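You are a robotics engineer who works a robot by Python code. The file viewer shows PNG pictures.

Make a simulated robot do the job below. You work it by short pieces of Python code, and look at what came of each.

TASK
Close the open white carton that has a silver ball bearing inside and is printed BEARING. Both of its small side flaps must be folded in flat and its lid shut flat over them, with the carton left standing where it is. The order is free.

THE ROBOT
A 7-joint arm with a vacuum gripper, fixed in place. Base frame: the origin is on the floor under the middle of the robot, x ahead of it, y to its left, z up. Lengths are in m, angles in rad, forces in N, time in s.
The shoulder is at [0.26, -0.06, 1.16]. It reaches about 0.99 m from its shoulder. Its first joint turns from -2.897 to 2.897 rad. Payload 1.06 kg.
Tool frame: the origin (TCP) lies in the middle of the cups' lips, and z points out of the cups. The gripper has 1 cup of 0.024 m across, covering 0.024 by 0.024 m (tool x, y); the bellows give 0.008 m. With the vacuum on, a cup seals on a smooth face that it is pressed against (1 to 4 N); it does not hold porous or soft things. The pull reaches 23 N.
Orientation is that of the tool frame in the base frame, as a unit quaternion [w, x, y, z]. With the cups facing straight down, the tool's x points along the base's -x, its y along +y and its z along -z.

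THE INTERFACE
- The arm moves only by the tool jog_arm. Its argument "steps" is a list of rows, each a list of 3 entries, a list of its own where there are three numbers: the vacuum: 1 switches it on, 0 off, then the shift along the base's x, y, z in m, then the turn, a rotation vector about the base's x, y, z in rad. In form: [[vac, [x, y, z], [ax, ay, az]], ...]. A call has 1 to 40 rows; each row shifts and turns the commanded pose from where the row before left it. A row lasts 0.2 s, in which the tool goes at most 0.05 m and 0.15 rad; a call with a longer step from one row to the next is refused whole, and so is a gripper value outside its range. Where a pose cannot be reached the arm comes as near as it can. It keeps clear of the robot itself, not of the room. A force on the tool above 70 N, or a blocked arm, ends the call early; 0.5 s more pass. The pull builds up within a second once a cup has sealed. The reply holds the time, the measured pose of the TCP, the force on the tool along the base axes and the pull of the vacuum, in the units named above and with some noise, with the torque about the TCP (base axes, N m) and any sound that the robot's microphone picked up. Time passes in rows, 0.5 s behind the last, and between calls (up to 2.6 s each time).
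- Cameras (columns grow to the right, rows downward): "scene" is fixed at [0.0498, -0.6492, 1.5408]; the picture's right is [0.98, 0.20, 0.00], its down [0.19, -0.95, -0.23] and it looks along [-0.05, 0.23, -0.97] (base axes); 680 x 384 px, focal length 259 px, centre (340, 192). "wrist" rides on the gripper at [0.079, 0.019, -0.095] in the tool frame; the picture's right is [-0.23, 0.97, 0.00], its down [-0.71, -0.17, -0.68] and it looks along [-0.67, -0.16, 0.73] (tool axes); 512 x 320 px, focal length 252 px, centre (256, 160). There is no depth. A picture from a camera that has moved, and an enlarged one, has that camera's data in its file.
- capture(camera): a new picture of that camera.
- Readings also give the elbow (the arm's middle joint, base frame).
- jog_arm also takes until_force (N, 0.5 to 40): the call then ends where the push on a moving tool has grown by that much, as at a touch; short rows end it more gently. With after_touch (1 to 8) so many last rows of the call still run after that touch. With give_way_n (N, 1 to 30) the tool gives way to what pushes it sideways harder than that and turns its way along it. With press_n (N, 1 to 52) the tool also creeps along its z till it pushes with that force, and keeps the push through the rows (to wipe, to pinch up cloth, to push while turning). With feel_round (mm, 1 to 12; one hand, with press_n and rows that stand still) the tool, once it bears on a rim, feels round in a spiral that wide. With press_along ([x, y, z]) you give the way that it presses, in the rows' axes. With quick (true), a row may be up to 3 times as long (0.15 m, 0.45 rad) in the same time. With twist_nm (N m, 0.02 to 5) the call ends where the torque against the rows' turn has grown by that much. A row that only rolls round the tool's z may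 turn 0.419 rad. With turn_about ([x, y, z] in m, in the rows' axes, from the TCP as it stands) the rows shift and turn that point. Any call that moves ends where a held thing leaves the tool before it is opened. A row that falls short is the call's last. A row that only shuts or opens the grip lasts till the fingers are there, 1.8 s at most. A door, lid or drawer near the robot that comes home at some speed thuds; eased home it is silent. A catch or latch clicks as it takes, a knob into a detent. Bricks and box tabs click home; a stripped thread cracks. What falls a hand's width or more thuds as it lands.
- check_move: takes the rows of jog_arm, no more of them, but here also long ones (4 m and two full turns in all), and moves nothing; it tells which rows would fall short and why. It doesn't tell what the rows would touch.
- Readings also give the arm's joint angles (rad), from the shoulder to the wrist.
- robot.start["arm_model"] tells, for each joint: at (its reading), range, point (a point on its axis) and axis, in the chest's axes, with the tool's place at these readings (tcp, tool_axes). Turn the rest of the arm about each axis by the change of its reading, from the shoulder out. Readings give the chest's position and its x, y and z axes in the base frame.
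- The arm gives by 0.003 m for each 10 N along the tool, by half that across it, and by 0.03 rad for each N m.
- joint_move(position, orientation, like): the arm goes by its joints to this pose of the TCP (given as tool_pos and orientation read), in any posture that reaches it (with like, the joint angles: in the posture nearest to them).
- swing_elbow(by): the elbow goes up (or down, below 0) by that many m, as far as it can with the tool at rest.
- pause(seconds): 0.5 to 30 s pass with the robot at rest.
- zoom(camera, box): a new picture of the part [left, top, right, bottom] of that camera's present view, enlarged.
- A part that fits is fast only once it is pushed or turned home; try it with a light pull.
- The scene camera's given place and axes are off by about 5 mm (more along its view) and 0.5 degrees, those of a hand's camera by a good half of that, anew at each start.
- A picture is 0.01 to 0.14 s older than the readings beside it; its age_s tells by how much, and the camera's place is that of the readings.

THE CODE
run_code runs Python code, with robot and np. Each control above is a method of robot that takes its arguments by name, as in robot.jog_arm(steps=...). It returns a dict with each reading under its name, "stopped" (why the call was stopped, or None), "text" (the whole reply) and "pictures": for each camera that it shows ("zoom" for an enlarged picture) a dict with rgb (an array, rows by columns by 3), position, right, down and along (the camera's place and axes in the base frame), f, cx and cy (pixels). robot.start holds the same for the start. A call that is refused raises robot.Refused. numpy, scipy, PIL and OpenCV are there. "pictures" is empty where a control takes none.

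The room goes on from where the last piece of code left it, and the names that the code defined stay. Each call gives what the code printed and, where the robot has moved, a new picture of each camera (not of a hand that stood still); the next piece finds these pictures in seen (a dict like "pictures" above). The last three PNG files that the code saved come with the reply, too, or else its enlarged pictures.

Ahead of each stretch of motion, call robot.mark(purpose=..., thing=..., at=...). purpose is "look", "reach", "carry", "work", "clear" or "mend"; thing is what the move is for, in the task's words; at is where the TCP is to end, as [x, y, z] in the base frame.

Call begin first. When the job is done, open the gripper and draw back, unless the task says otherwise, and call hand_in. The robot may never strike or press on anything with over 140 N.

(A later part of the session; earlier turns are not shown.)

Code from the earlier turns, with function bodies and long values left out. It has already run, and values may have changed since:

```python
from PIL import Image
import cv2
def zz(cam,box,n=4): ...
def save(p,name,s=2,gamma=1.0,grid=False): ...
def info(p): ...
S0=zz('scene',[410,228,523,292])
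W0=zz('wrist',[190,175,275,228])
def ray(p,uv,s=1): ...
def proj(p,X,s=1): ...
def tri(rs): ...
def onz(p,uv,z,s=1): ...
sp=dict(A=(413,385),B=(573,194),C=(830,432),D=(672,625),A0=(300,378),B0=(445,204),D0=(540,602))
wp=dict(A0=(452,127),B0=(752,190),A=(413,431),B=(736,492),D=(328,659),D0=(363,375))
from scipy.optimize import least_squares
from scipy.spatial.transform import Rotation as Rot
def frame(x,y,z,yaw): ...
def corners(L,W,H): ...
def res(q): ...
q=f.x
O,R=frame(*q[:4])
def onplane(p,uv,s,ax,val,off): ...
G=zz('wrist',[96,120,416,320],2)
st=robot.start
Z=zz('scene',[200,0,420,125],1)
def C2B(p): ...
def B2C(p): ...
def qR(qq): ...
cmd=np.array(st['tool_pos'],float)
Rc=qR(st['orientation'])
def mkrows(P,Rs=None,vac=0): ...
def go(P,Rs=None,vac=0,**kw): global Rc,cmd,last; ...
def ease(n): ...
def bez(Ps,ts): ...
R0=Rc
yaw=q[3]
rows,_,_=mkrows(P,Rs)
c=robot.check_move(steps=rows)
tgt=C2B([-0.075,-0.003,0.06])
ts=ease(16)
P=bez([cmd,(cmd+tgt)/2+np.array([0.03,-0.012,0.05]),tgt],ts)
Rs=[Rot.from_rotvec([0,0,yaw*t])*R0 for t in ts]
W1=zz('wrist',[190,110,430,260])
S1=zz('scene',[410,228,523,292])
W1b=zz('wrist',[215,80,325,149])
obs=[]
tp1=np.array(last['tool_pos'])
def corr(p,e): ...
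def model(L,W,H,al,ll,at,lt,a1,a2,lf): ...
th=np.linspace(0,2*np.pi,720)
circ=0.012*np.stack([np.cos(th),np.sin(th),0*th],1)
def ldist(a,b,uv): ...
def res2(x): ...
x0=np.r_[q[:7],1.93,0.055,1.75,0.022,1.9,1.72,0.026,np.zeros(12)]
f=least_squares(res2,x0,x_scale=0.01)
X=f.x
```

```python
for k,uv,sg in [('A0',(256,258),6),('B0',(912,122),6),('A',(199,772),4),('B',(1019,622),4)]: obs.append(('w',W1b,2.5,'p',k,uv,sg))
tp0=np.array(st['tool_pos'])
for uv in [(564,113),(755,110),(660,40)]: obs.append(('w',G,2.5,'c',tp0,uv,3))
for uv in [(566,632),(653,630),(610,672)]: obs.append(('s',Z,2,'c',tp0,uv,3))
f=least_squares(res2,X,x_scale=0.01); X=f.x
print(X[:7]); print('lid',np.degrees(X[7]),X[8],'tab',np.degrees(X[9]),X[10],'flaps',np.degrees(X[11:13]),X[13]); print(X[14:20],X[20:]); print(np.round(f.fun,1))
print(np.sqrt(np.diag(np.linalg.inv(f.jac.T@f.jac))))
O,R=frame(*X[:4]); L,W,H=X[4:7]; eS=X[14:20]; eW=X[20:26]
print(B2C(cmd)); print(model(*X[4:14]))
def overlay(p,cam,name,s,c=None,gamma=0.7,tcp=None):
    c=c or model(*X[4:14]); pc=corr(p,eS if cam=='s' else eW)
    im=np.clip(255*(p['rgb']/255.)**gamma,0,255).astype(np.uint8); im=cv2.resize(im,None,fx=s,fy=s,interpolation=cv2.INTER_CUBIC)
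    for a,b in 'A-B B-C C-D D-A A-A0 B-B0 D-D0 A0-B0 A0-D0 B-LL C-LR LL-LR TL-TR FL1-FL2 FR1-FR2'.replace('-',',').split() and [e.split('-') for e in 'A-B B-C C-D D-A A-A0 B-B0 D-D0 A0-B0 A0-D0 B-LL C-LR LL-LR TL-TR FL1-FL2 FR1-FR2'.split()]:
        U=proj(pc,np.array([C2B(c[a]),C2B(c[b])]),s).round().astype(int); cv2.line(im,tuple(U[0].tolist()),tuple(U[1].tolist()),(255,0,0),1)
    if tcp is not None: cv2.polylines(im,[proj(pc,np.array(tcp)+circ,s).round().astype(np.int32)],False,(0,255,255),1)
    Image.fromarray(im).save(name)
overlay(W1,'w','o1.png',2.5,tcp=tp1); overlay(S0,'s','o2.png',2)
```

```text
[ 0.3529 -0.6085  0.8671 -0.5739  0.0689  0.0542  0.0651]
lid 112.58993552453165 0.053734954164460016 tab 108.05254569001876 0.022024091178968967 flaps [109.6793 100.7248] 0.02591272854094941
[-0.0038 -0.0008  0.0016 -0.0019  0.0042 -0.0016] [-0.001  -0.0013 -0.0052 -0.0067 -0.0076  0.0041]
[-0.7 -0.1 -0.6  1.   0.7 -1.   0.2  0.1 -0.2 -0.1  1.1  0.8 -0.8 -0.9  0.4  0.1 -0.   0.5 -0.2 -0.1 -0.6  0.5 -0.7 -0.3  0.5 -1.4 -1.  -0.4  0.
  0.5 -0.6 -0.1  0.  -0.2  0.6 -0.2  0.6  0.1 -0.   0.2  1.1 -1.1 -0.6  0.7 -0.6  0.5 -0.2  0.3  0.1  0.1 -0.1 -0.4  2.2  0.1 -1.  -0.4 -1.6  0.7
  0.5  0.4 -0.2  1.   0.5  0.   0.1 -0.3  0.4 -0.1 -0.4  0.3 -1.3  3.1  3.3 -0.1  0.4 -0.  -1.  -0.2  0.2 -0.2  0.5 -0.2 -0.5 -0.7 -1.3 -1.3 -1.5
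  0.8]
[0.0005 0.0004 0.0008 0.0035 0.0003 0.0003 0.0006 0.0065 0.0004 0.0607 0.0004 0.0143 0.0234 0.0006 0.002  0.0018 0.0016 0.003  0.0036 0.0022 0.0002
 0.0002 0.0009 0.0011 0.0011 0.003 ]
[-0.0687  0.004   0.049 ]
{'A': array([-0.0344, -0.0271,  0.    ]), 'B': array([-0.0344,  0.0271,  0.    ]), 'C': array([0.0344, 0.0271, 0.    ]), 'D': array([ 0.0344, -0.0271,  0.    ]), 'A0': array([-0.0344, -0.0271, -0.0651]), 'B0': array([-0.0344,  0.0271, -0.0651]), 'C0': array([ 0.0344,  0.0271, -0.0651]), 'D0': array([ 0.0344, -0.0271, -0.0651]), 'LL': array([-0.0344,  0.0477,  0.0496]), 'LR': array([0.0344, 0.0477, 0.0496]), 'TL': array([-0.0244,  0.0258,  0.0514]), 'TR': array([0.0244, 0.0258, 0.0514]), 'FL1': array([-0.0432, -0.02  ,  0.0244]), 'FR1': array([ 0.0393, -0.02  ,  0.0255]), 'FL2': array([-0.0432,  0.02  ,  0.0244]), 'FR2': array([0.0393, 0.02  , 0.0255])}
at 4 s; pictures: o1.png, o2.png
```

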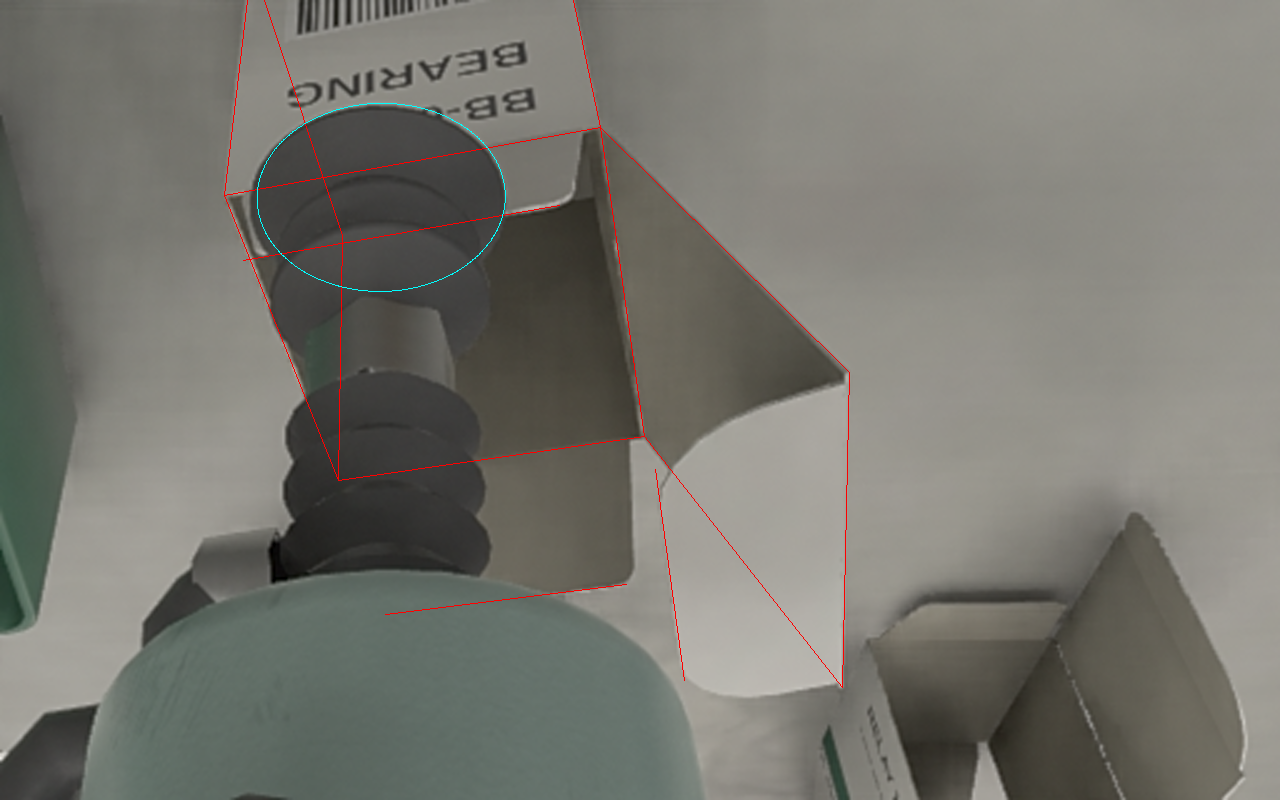

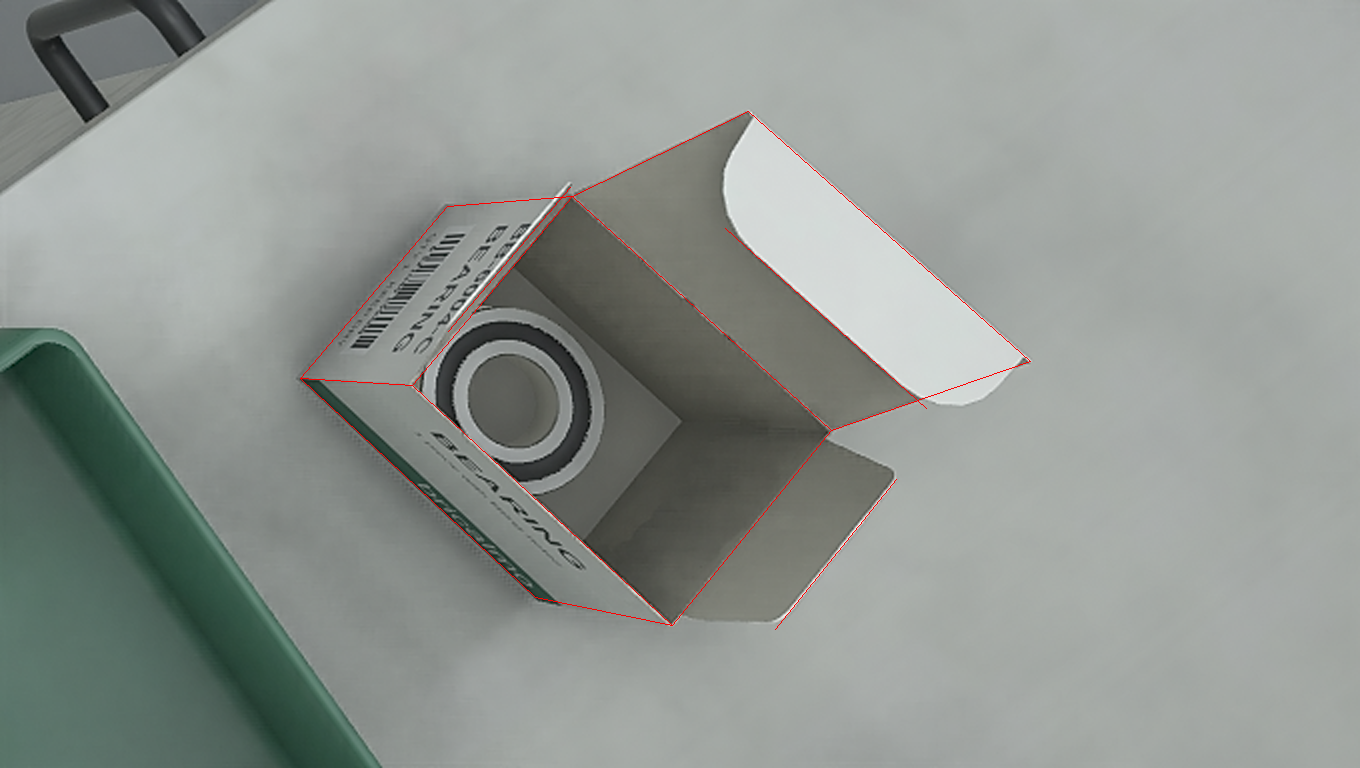

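```python
from scipy.interpolate import PchipInterpolator
def spline(Wp,n,soft=0.5):
    Wp=np.array(Wp,float); s=np.r_[0,np.cumsum(np.linalg.norm(np.diff(Wp,axis=0),axis=1))]
    t=np.arange(1,n+1)/n; t=(1-soft)*t+soft*ease(n)
    return PchipInterpolator(s,Wp)(t*s[-1])
v0=-0.003
Wp=[B2C(cmd),(-0.066,0,0.032),(-0.060,v0,0.020),(-0.052,v0,0.018),(-0.044,v0,0.018),(-0.036,v0,0.016),(-0.029,v0,0.0125),(-0.022,v0,0.0075),(-0.016,v0,0.0035),(-0.013,v0,0.0)]
P=[C2B(p) for p in spline(Wp,16)]
robot.mark(purpose='work',thing='near side flap of the BEARING carton',at=P[-1].tolist())
go(P,until_force=4)
W2=zz('wrist',[140,60,420,235]); save(W2,'w2.png',2.5,0.7); overlay(W2,'w','o1.png',2.5,tcp=last['tool_pos'])
S2=zz('scene',[410,228,523,292]); overlay(S2,'s','o2.png',2,tcp=last['tool_pos'])
```

```text
clock: 8.1
tool_pos: [0.34, -0.6034, 0.8674]
orientation: [-0.002, 0.278, 0.96, -0.001]
force: [0.1, 0.1, -0.6]
moment: [0.01, -0.01, -0.01]
pull: 0.0
joint angles: [1.269, 0.916, -0.042, 1.78, 0.072, 0.445, -0.796]
elbow: [0.3632, -0.395, 1.3799]
joints allow a turn about the tool's z of: [4.538, -3.142]
chest position: [0.2601, -0.0019, 1.1589]
chest axes: [[1.0, 0.0, -0.0009], [0.0, 1.0, 0.0014], [0.0009, -0.0014, 1.0]]
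tcp in carton [-0.0136 -0.0027  0.0003] cmd [-0.013 -0.003  0.   ] F [ 0.0297  0.1383 -0.6   ]
at 8 s; pictures: scene, wrist, w2.png, o1.png, o2.png
```

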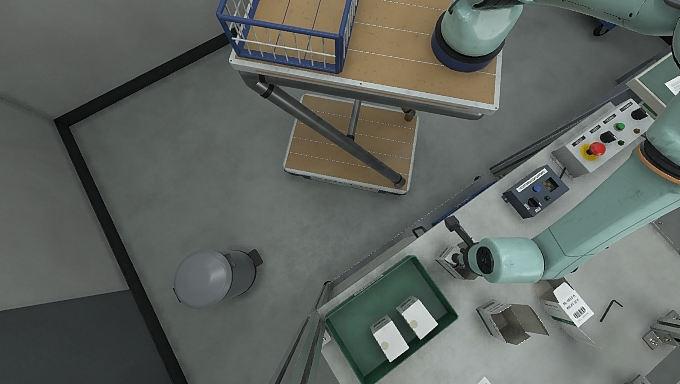

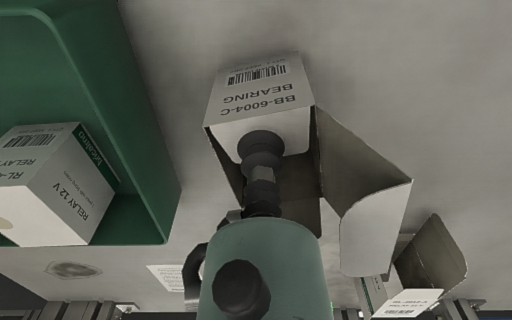

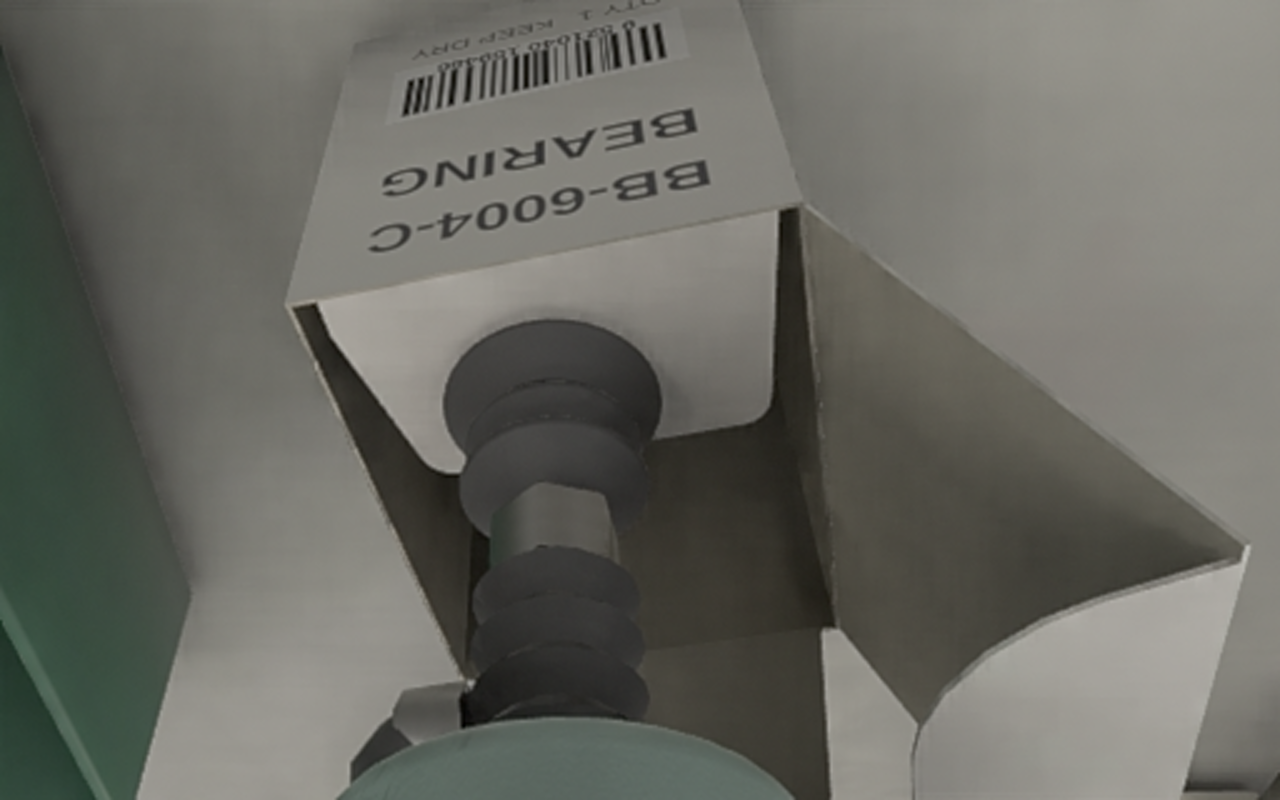

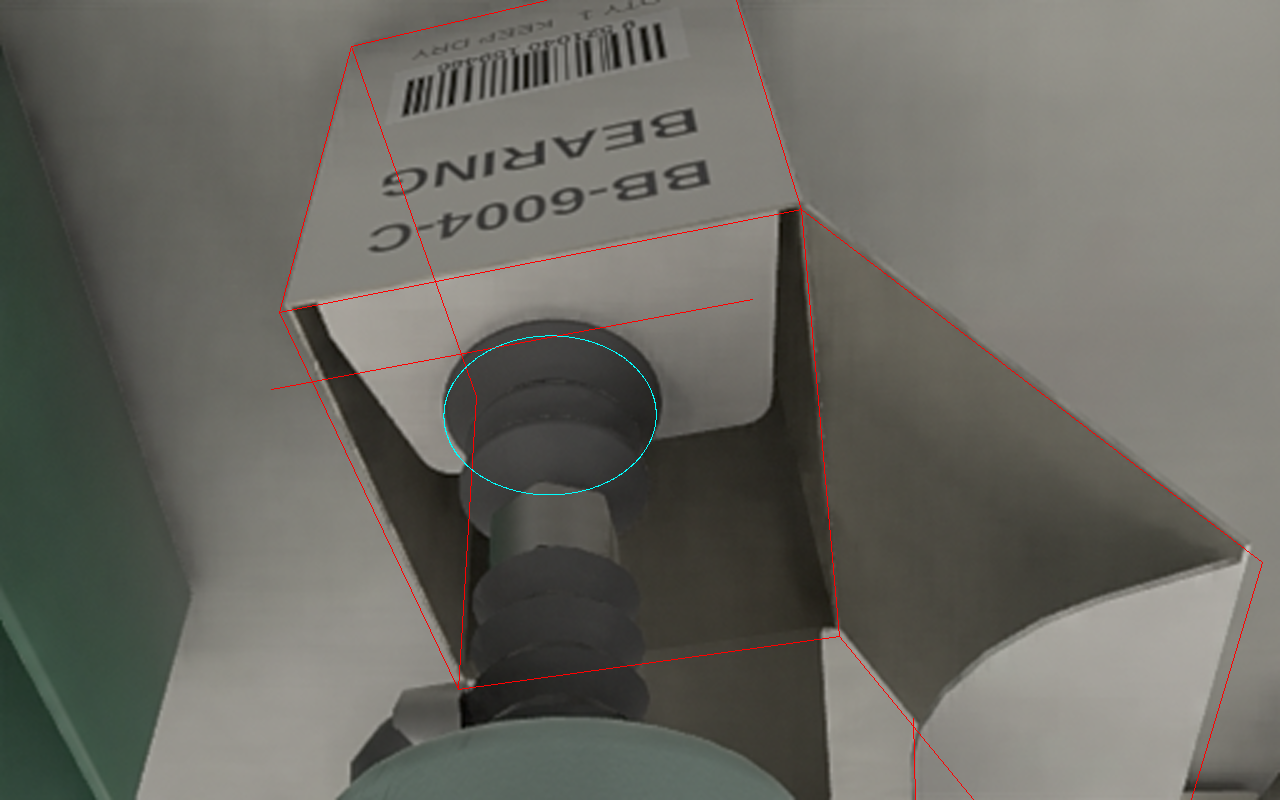

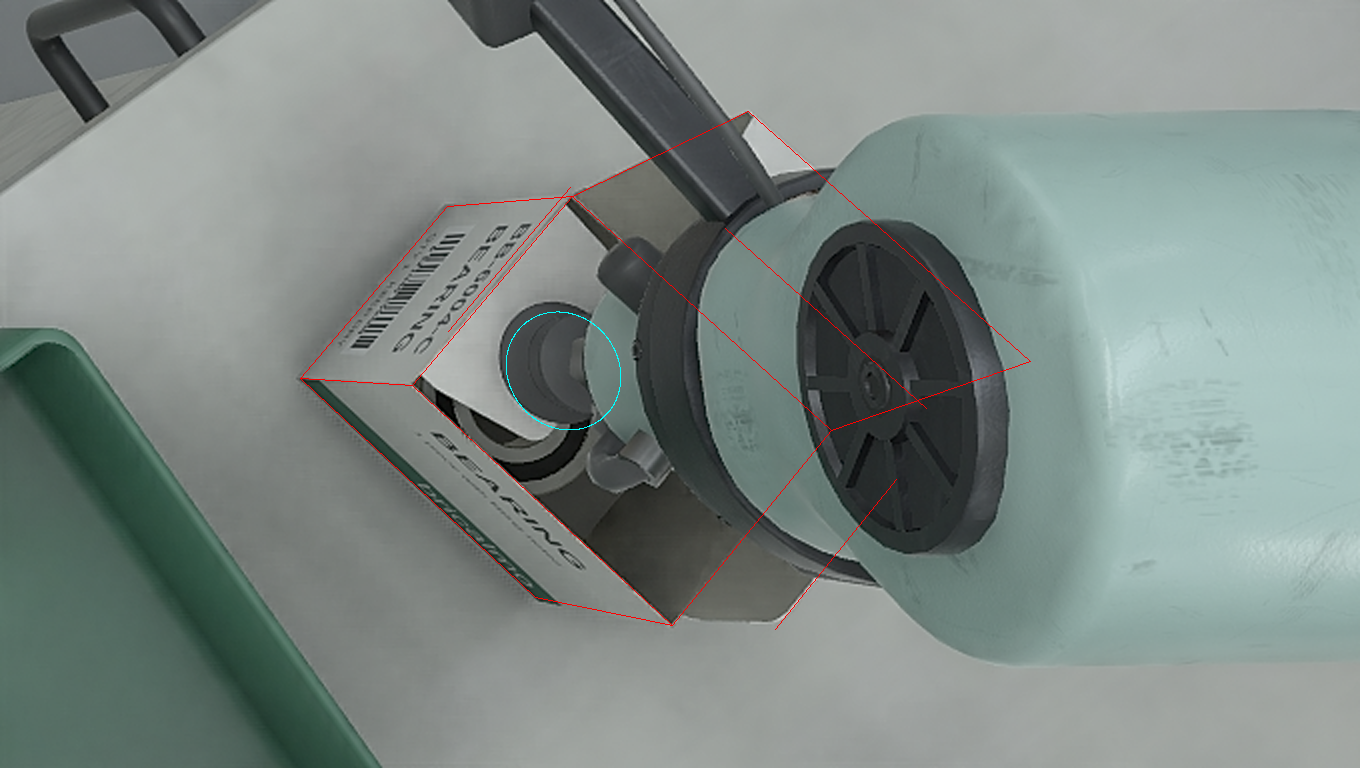

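```python
pw=st['pictures']['wrist']; M0=np.stack([pw['right'],pw['down'],pw['along']],1); tcam=M0.T@(tp0-pw['position'])
def tcp_of(p): return p['position']+np.stack([p['right'],p['down'],p['along']],1)@tcam
print(B2C(tcp_of(W1)),B2C(tp1),B2C(tcp_of(W2)),B2C(last['tool_pos']),B2C(tcp_of(seen['wrist'])))
def flap_angle(p,cam,s,uvs,side,lf=0.026,rng=(-60,130)):
    pc=corr(p,eS if cam=='s' else eW); out=[]; prev=None
    for a in np.arange(*rng,0.5):
        u=side*(L/2-lf*np.cos(np.radians(a))); z=lf*np.sin(np.radians(a))
        U=proj(pc,np.array([C2B([u,-0.02,z]),C2B([u,0.02,z])]),s); d=np.mean([ldist(U[0],U[1],uv) for uv in uvs])
        if prev is not None and prev*d<=0: out.append(a)
        prev=d
    return out
print(flap_angle(W2,'w',2.5,[(670,435),(745,425),(452,473)],-1))
Xt,e=tri([ray(corr(W2,eW),(437,469),2.5),ray(corr(S2,eS),(537,441),2)]); print(B2C(Xt),e)
for a,b in [((286,305),(413,385)),((803,203),(573,194)),((838,628),(830,432)),((1250,545),(750,112))]:
    Xt,e=tri([ray(corr(W2,eW),a,2.5),ray(corr(S2,eS),b,2)]); print(B2C(Xt),e)
```

```text
[-0.069   0.0022  0.0508] [-0.0696  0.0034  0.0492] [-0.0145 -0.003   0.0007] [-0.0136 -0.0027  0.0003] [-0.0145 -0.003   0.0007]
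[np.float64(2.0), np.float64(84.0)]
[-0.0083 -0.0176 -0.0005] [np.float64(1.1418625445555271e-05), np.float64(1.1418625445591593e-05)]
[-0.0339 -0.0266 -0.0017] [np.float64(0.00019680046919642118), np.float64(0.00019680046919648788)]
[-0.0345  0.0276 -0.0007] [np.float64(0.0002468136289097632), np.float64(0.00024681362890966385)]
[ 0.0354  0.0273 -0.0021] [np.float64(4.246369025269937e-05), np.float64(4.246369025274454e-05)]
[-0.0333  0.0486  0.0472] [np.float64(0.00029302365015223896), np.float64(0.0002930236501524609)]
at 8 s; pictures: none, as the robot has not moved
```

```python
Wp=[B2C(cmd),(-0.010,v0,0.012),(-0.002,v0,0.026),(0.008,v0,0.033)]
P=[C2B(p) for p in spline(Wp,5)]
robot.mark(purpose='reach',thing='far side flap of the BEARING carton',at=C2B((0.059,v0,0.019)).tolist())
go(P)
W3=zz('wrist',[140,20,420,195]); overlay(W3,'w','o1.png',2.5,tcp=tcp_of(W3))
S3=zz('scene',[410,228,523,292]); overlay(S3,'s','o2.png',2,tcp=tcp_of(W3)); print(B2C(tcp_of(W3)))
```

```text
clock: 9.5
tool_pos: [0.3563, -0.6147, 0.9003]
orientation: [-0.003, 0.278, 0.961, -0.002]
force: [-0.2, -0.3, 0.8]
moment: [-0.03, 0.0, -0.01]
pull: 0.1
joint angles: [1.241, 0.869, -0.047, 1.747, 0.066, 0.525, -0.766]
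elbow: [0.3671, -0.3829, 1.3979]
joints allow a turn about the tool's z of: [4.538, -3.142]
chest position: [0.2601, -0.0019, 1.1589]
chest axes: [[1.0, 0.0, -0.0009], [0.0, 1.0, 0.0014], [0.0009, -0.0014, 1.0]]
tcp in carton [ 0.0062 -0.0033  0.0332] cmd [ 0.008 -0.003  0.033] F [-0.0051 -0.3605  0.8   ]
[ 0.0065 -0.0038  0.0345]
at 9 s; pictures: scene, wrist, o1.png, o2.png
```

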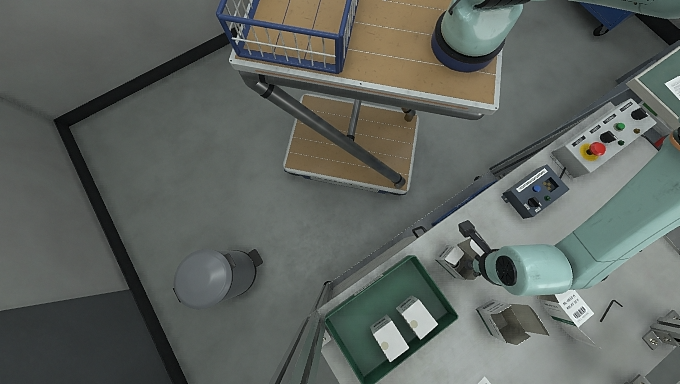

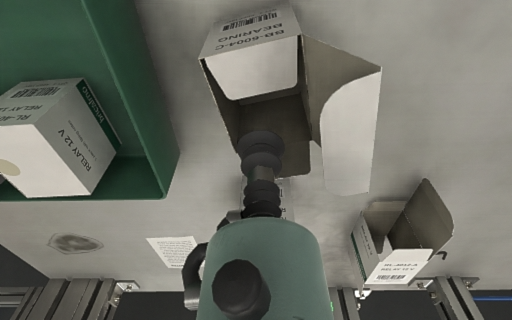

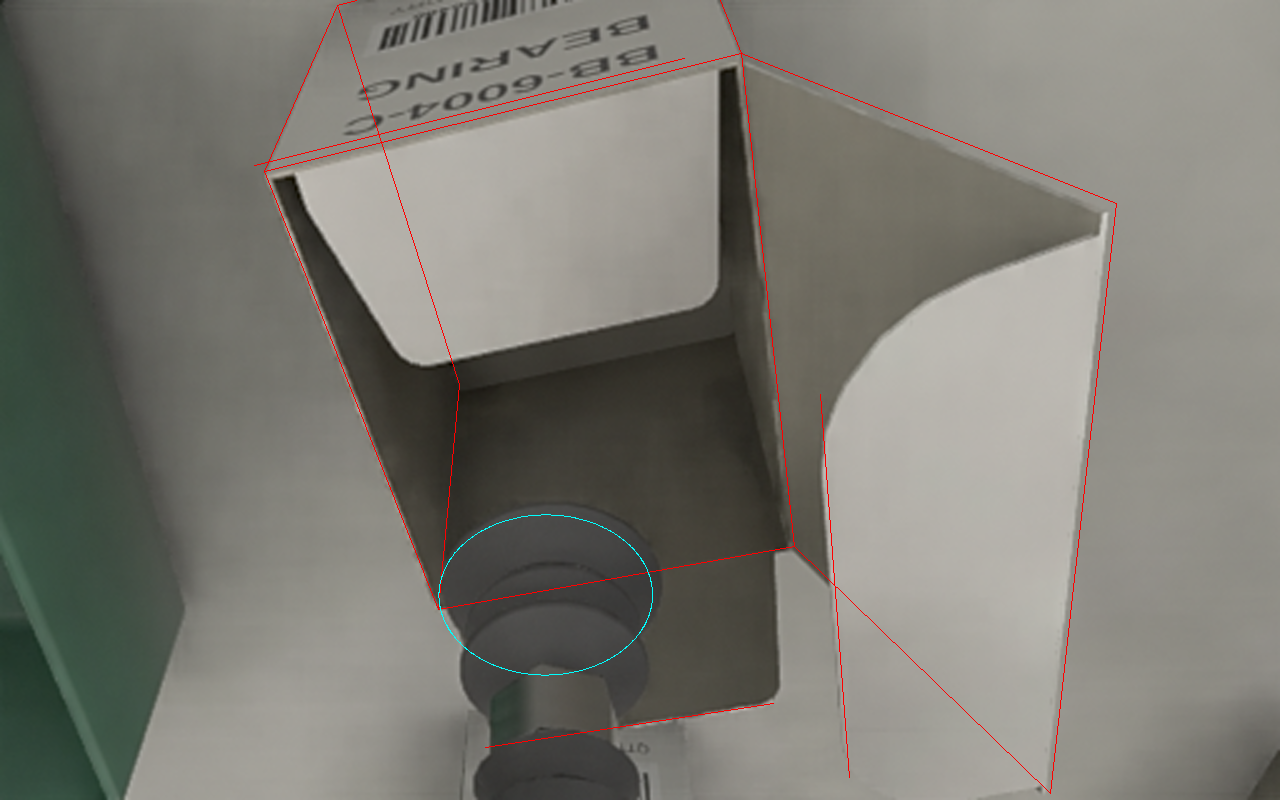

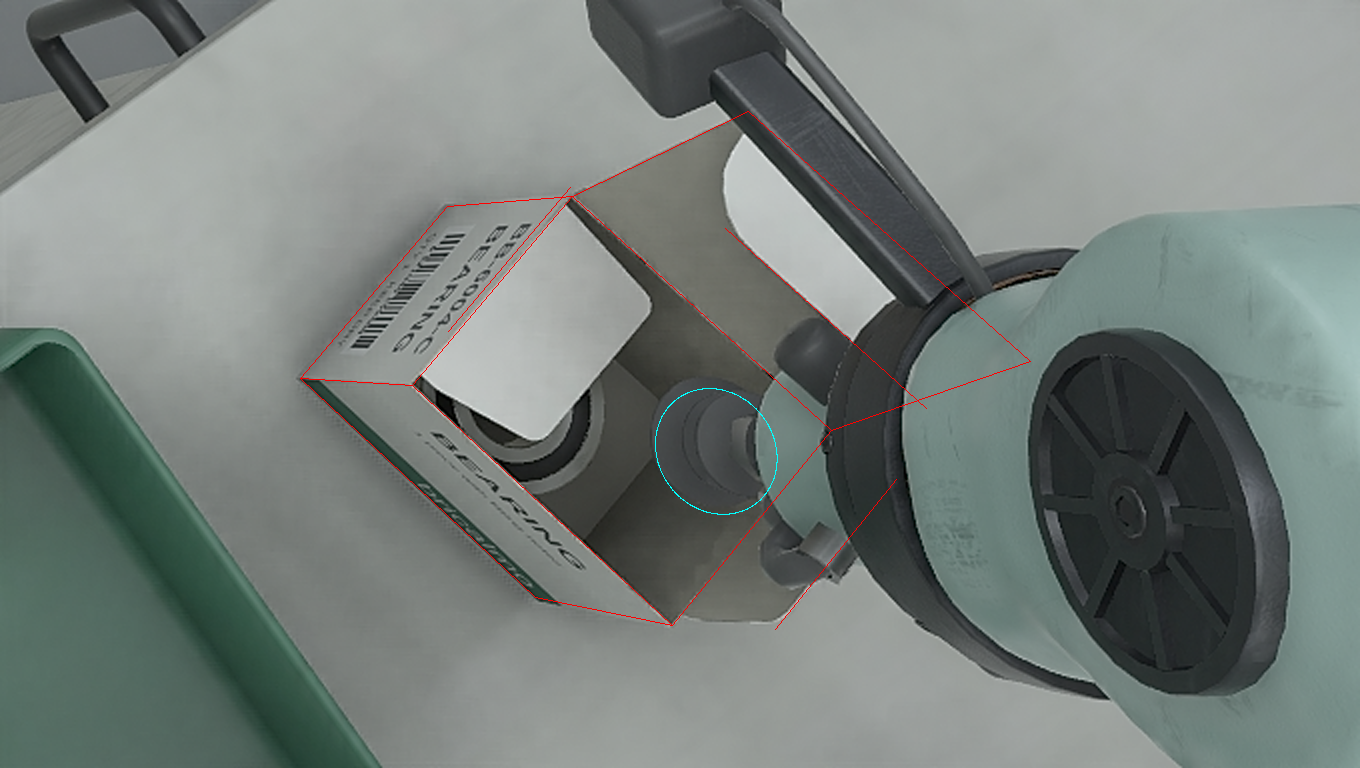

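```python
print(flap_angle(W3,'w',2.5,[(450,362),(680,311)],-1))
for a,b in [((408,361),(539,441)),((714,298),(652,303)),((268,177),(413,385)),((743,60),(573,194))]:
    Xt,e=tri([ray(corr(W3,eW),a,2.5),ray(corr(S3,eS),b,2)]); print(B2C(Xt),e[0])
Wp1=[B2C(cmd),(0.028,v0,0.037),(0.048,v0,0.036),(0.059,v0,0.030),(0.061,v0,0.023),(0.056,v0,0.018)]
Wp2=[(0.056,v0,0.018),(0.045,v0,0.0175),(0.037,v0,0.0155),(0.030,v0,0.012),(0.023,v0,0.007),(0.017,v0,0.003),(0.014,v0,-0.0004)]
P=[C2B(p) for p in list(spline(Wp1,8,0.3))+list(spline(Wp2,12,0.25))]
robot.mark(purpose='work',thing='far side flap of the BEARING carton',at=P[-1].tolist())
go(P)
W4=zz('wrist',[140,20,420,195]); overlay(W4,'w','o1.png',2.5,tcp=tcp_of(W4))
S4=zz('scene',[410,228,523,292]); overlay(S4,'s','o2.png',2,tcp=tcp_of(W4)); print(B2C(tcp_of(W4)))
```

```text
[np.float64(11.0), np.float64(46.5)]
[-0.0088 -0.018   0.0023] 0.00011055973182879628
[-0.0095  0.0204  0.0037] 0.00032910087500440235
[-0.034  -0.0269  0.0001] 0.00023314479939331447
[-0.0348  0.0269  0.0023] 0.0003566451057179307
clock: 13.7
tool_pos: [0.3607, -0.6161, 0.8665]
orientation: [-0.002, 0.278, 0.96, -0.001]
force: [0.2, 0.7, 0.6]
moment: [-0.03, 0.01, 0.01]
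pull: 0.0
joint angles: [1.239, 0.942, -0.04, 1.716, 0.065, 0.485, -0.757]
elbow: [0.3733, -0.3987, 1.372]
joints allow a turn about the tool's z of: [4.538, -3.142]
chest position: [0.2601, -0.002, 1.1589]
chest axes: [[1.0, 0.0, -0.0009], [0.0, 1.0, 0.0014], [0.0009, -0.0014, 1.0]]
tcp in carton [ 0.0107 -0.0021 -0.0006] cmd [ 0.014  -0.003  -0.0004] F [-0.2121  0.6964  0.6   ]
[ 0.0114 -0.0028 -0.0001]
at 14 s; pictures: scene, wrist, o1.png, o2.png
```

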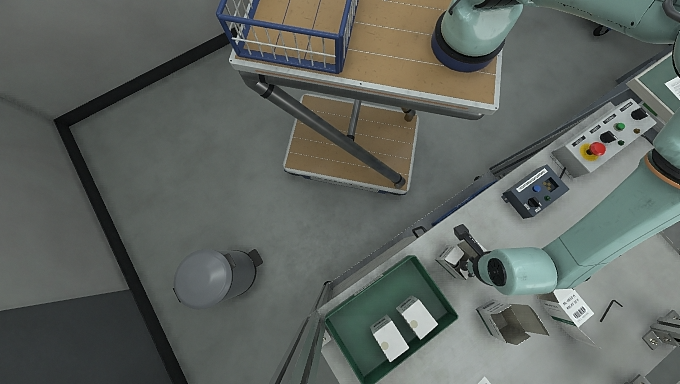

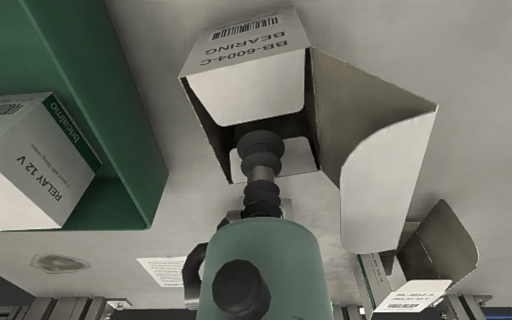

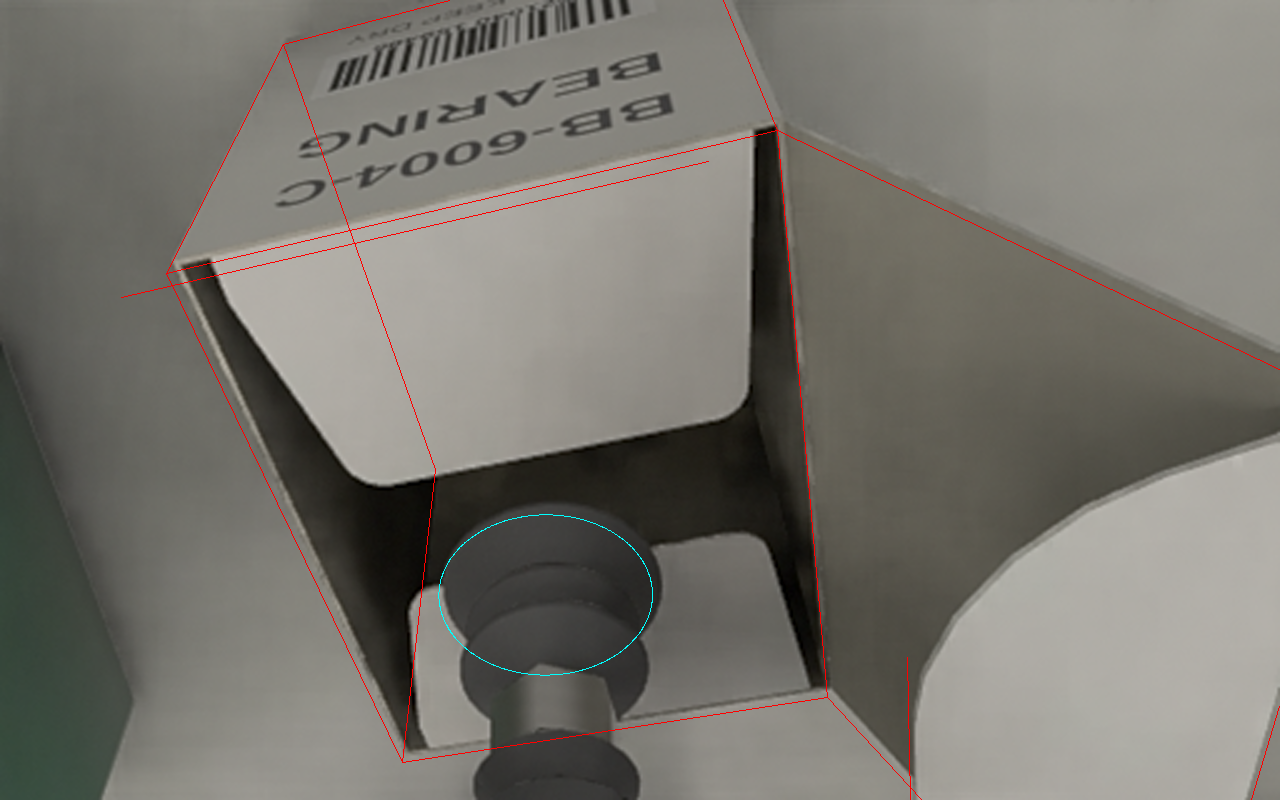

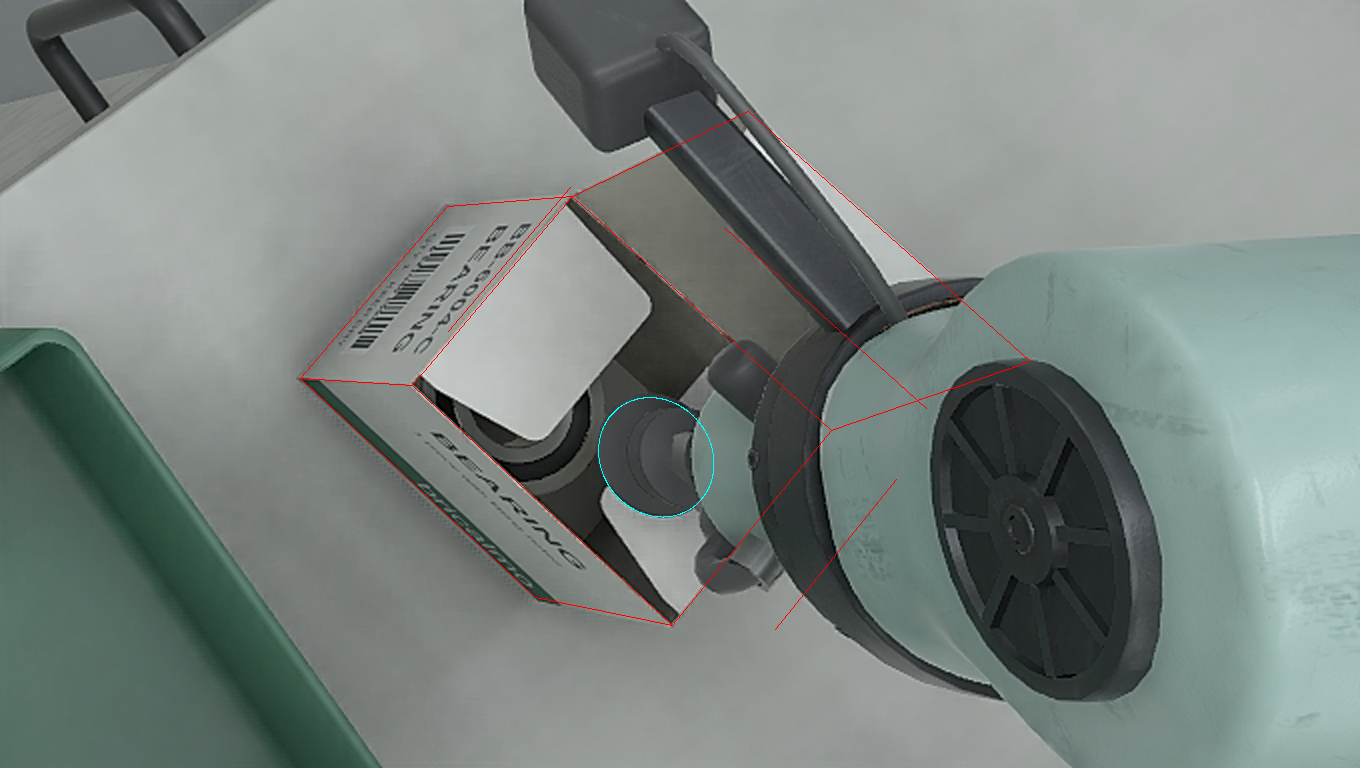

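```python
print(flap_angle(W4,'w',2.5,[(660,543),(730,533)],1))
u0=0.002
Wp1=[B2C(cmd),(0.011,-0.001,0.03),(0.008,0.006,0.055),(0.005,0.025,0.066),(0.003,0.05,0.065),(u0,0.066,0.057),(u0,0.068,0.047),(u0,0.063,0.041)]
P1=[C2B(p) for p in spline(Wp1,12,0.6)]
def lidpt(phi):
    rho=np.interp(phi,[0,30,90],[0.047,0.044,0.040]); a=np.radians(phi)
    return (u0,W/2-rho*np.cos(a)+0.012,rho*np.sin(a))
Wp2=[Wp1[-1],(u0,0.051,0.040)]+[lidpt(a) for a in (90,80,70,60,50,41,33)]
P2=[C2B(p) for p in spline(Wp2,14,0.4)]
print(robot.check_move(steps=mkrows(P1+P2)[0])['text'])
robot.mark(purpose='reach',thing='lid of the BEARING carton',at=P1[-1].tolist())
go(P1)
robot.mark(purpose='work',thing='lid of the BEARING carton',at=C2B(lidpt(0)).tolist())
go(P2)
W5=zz('wrist',[140,40,420,215]); save(W5,'w5.png',2.5,0.7)
S5=zz('scene',[410,228,523,292]); save(S5,'s5.png',2,0.7); print(B2C(tcp_of(W5)))
```

```text
[np.float64(-6.0)]
every row is in reach
clock: 16.6
tool_pos: [0.3881, -0.5557, 0.9081]
orientation: [-0.003, 0.278, 0.96, -0.002]
force: [0.2, -0.3, 0.3]
moment: [0.01, 0.01, 0.0]
pull: 0.0
joint angles: [1.134, 0.787, -0.063, 1.922, 0.098, 0.435, -0.705]
elbow: [0.3926, -0.3515, 1.4206]
joints allow a turn about the tool's z of: [4.538, -3.316]
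chest position: [0.2601, -0.0017, 1.1589]
chest axes: [[1.0, 0.0001, -0.0009], [-0.0001, 1.0, 0.0013], [0.0009, -0.0013, 1.0]]
tcp in carton [0.0009 0.0635 0.041 ] cmd [0.002 0.063 0.041] F [ 0.3308 -0.1434  0.3   ]
clock: 19.7
tool_pos: [0.3566, -0.6054, 0.8919]
orientation: [-0.002, 0.278, 0.961, -0.001]
force: [-0.8, -0.1, 0.0]
moment: [0.0, 0.03, -0.01]
pull: 0.1
joint angles: [1.243, 0.874, -0.042, 1.772, 0.063, 0.494, -0.763]
elbow: [0.3707, -0.3861, 1.393]
joints allow a turn about the tool's z of: [4.538, -3.142]
chest position: [0.2601, -0.0019, 1.1589]
chest axes: [[1.0, 0.0, -0.0009], [0.0, 1.0, 0.0014], [0.0009, -0.0014, 1.0]]
tcp in carton [0.0014 0.0046 0.0248] cmd [0.002  0.0024 0.0239] F [-0.6175 -0.5183  0.    ]
[0.0013 0.0034 0.0254]
at 20 s; pictures: scene, wrist, w5.png, s5.png
```

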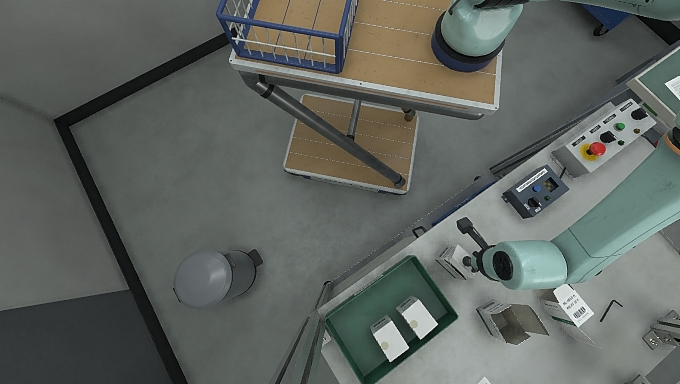

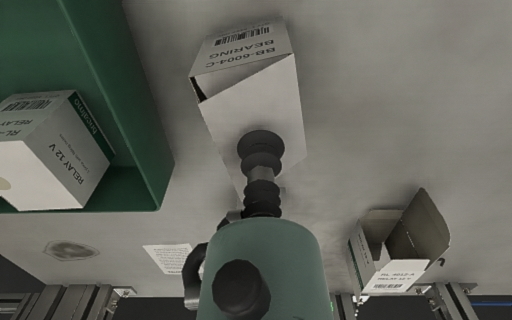

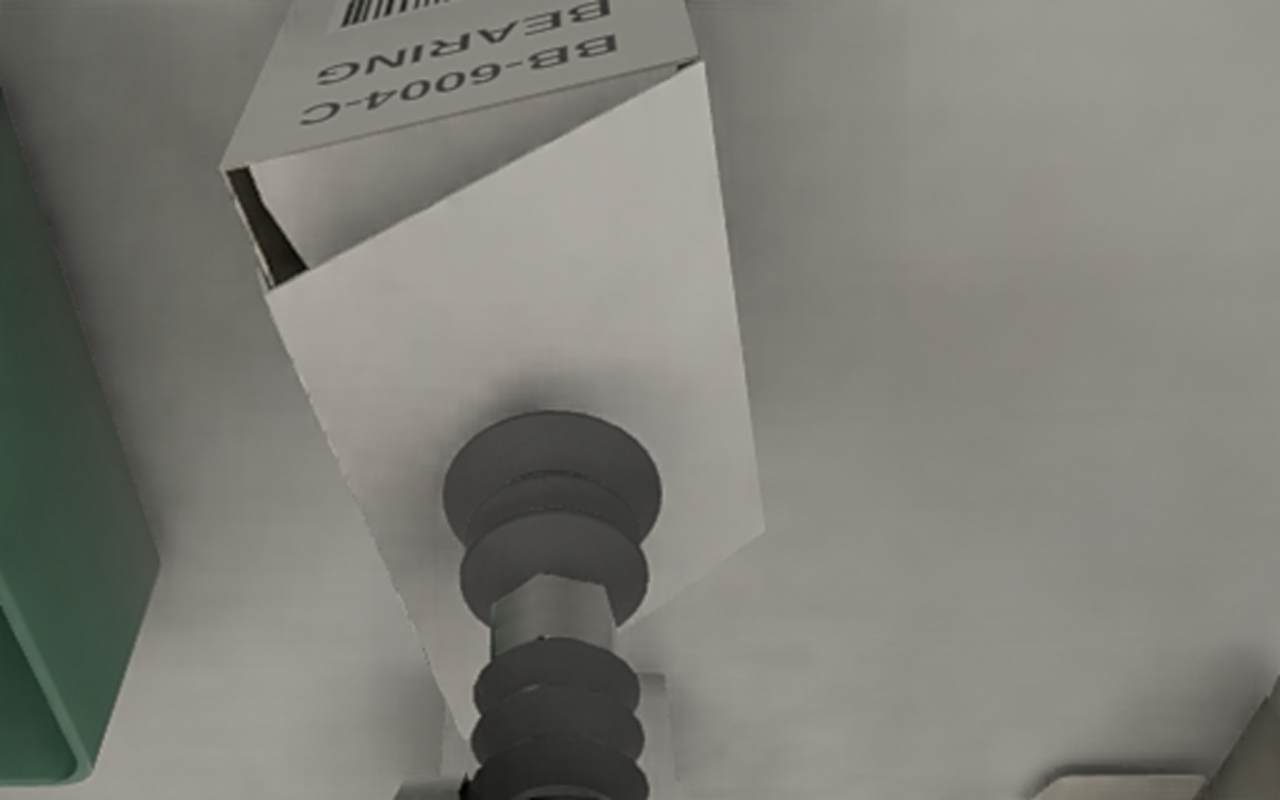

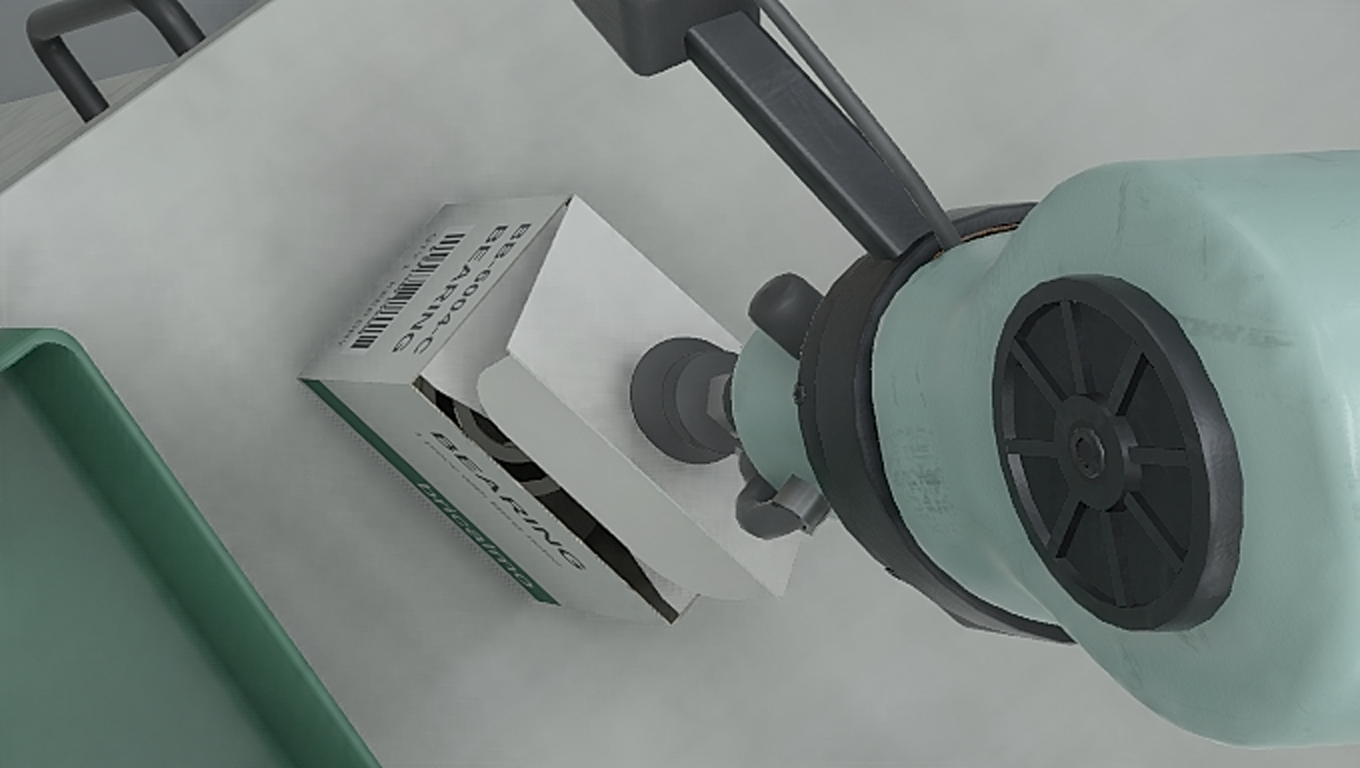

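```python
Sc=corr(S5,eS); Wc=corr(W5,eW)
def res3(y):
    c=model(L,W,H,y[0],X[8],y[1],y[2],0,0,0.026); r=[]
    r+=list((proj(Sc,C2B(c['LL']),2)-(508,349))/2)+list((proj(Sc,C2B(c['LR']),2)-(780,600))/3)+list((proj(Wc,C2B(c['LL']),2.5)-(265,294))/8)
    for uv in [(510,441),(560,487),(630,551)]: r.append(ldist(proj(Sc,C2B(c['TL']),2),proj(Sc,C2B(c['TR']),2),uv)/2)
    r.append((y[2]-0.022)/0.0005)
    return r
g=least_squares(res3,[0.6,1.88,0.022],x_scale=0.01); y=g.x; print(np.degrees(y[:2]),y[2],np.round(g.fun,1))
c=model(L,W,H,y[0],X[8],y[1],y[2],0,0,0.026); print(c['TL'],np.linalg.norm((c['TL']-c['B'])[1:]),W)
overlay(S5,'s','o2.png',2,c=c,tcp=tcp_of(W5))
```

```text
[ 36.0331 104.0594] 0.02199999999961805 [-0.1 -0.   0.8  0.1 -2.5  1.2  0.1  0.1 -0.1 -0. ]
[-0.0244 -0.0246  0.0112] 0.05288744987398909 0.05417619113058792
at 20 s; pictures: o2.png
```

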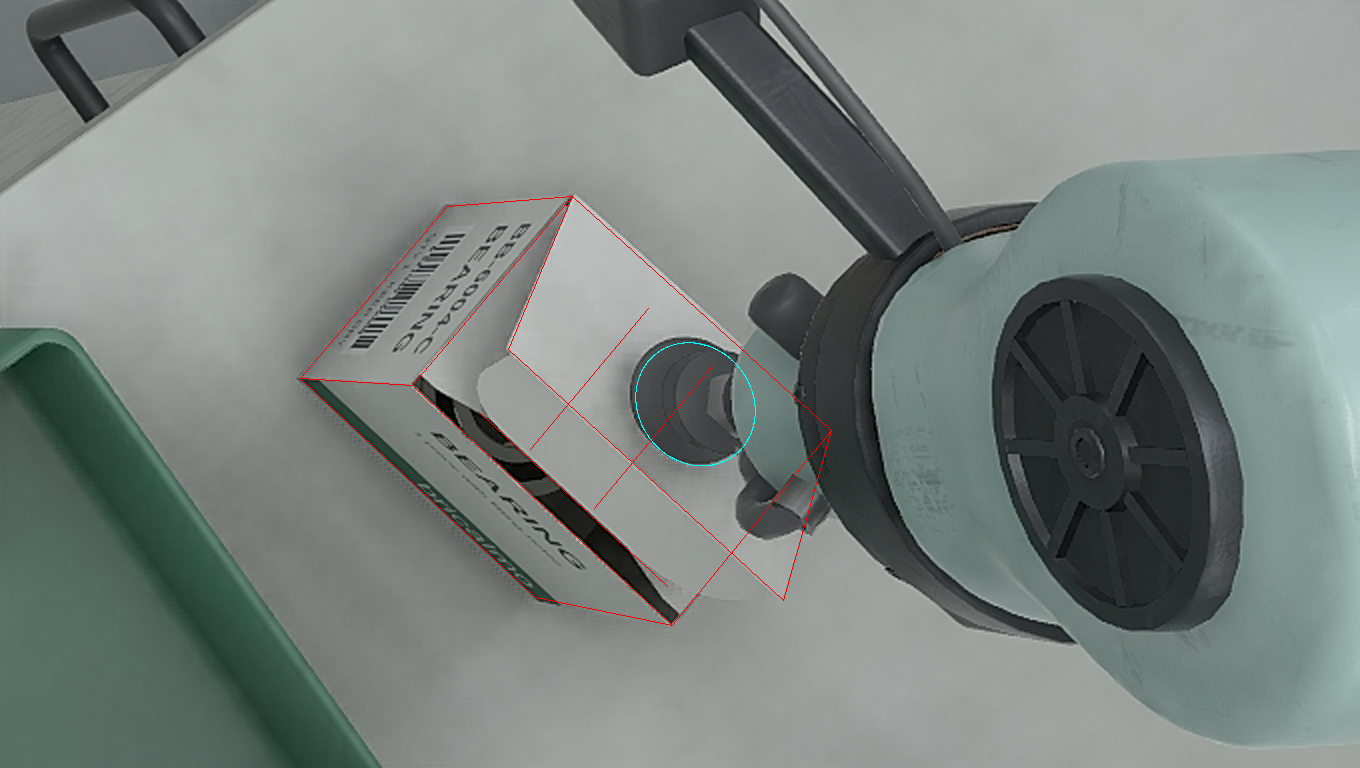

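```python
Wp=[B2C(cmd)]+[lidpt(a) for a in (27,21,15)]
go([C2B(p) for p in spline(Wp,6,0.3)],until_force=2.5)
W6=zz('wrist',[140,40,420,215]); save(W6,'w5.png',2.5,0.7)
S6=zz('scene',[410,228,523,292]); save(S6,'s5.png',2,0.7); print(B2C(tcp_of(W6)))
```

```text
clock: 21.2
tool_pos: [0.3513, -0.6112, 0.88]
orientation: [-0.002, 0.278, 0.96, -0.001]
force: [-0.4, 0.2, 0.3]
moment: [-0.03, -0.03, 0.01]
pull: 0.0
joint angles: [1.257, 0.906, -0.038, 1.747, 0.059, 0.489, -0.768]
elbow: [0.3638, -0.3937, 1.3843]
joints allow a turn about the tool's z of: [4.538, -3.142]
chest position: [0.2601, -0.0019, 1.1589]
chest axes: [[1.0, 0.0, -0.0009], [0.0, 1.0, 0.0014], [0.0009, -0.0014, 1.0]]
tcp in carton [ 0.0001 -0.0031  0.0129] cmd [ 0.002  -0.0049  0.0118] F [-0.4445 -0.0492  0.3   ]
[ 0.0007 -0.0043  0.0129]
at 21 s; pictures: scene, wrist, w5.png, s5.png
```

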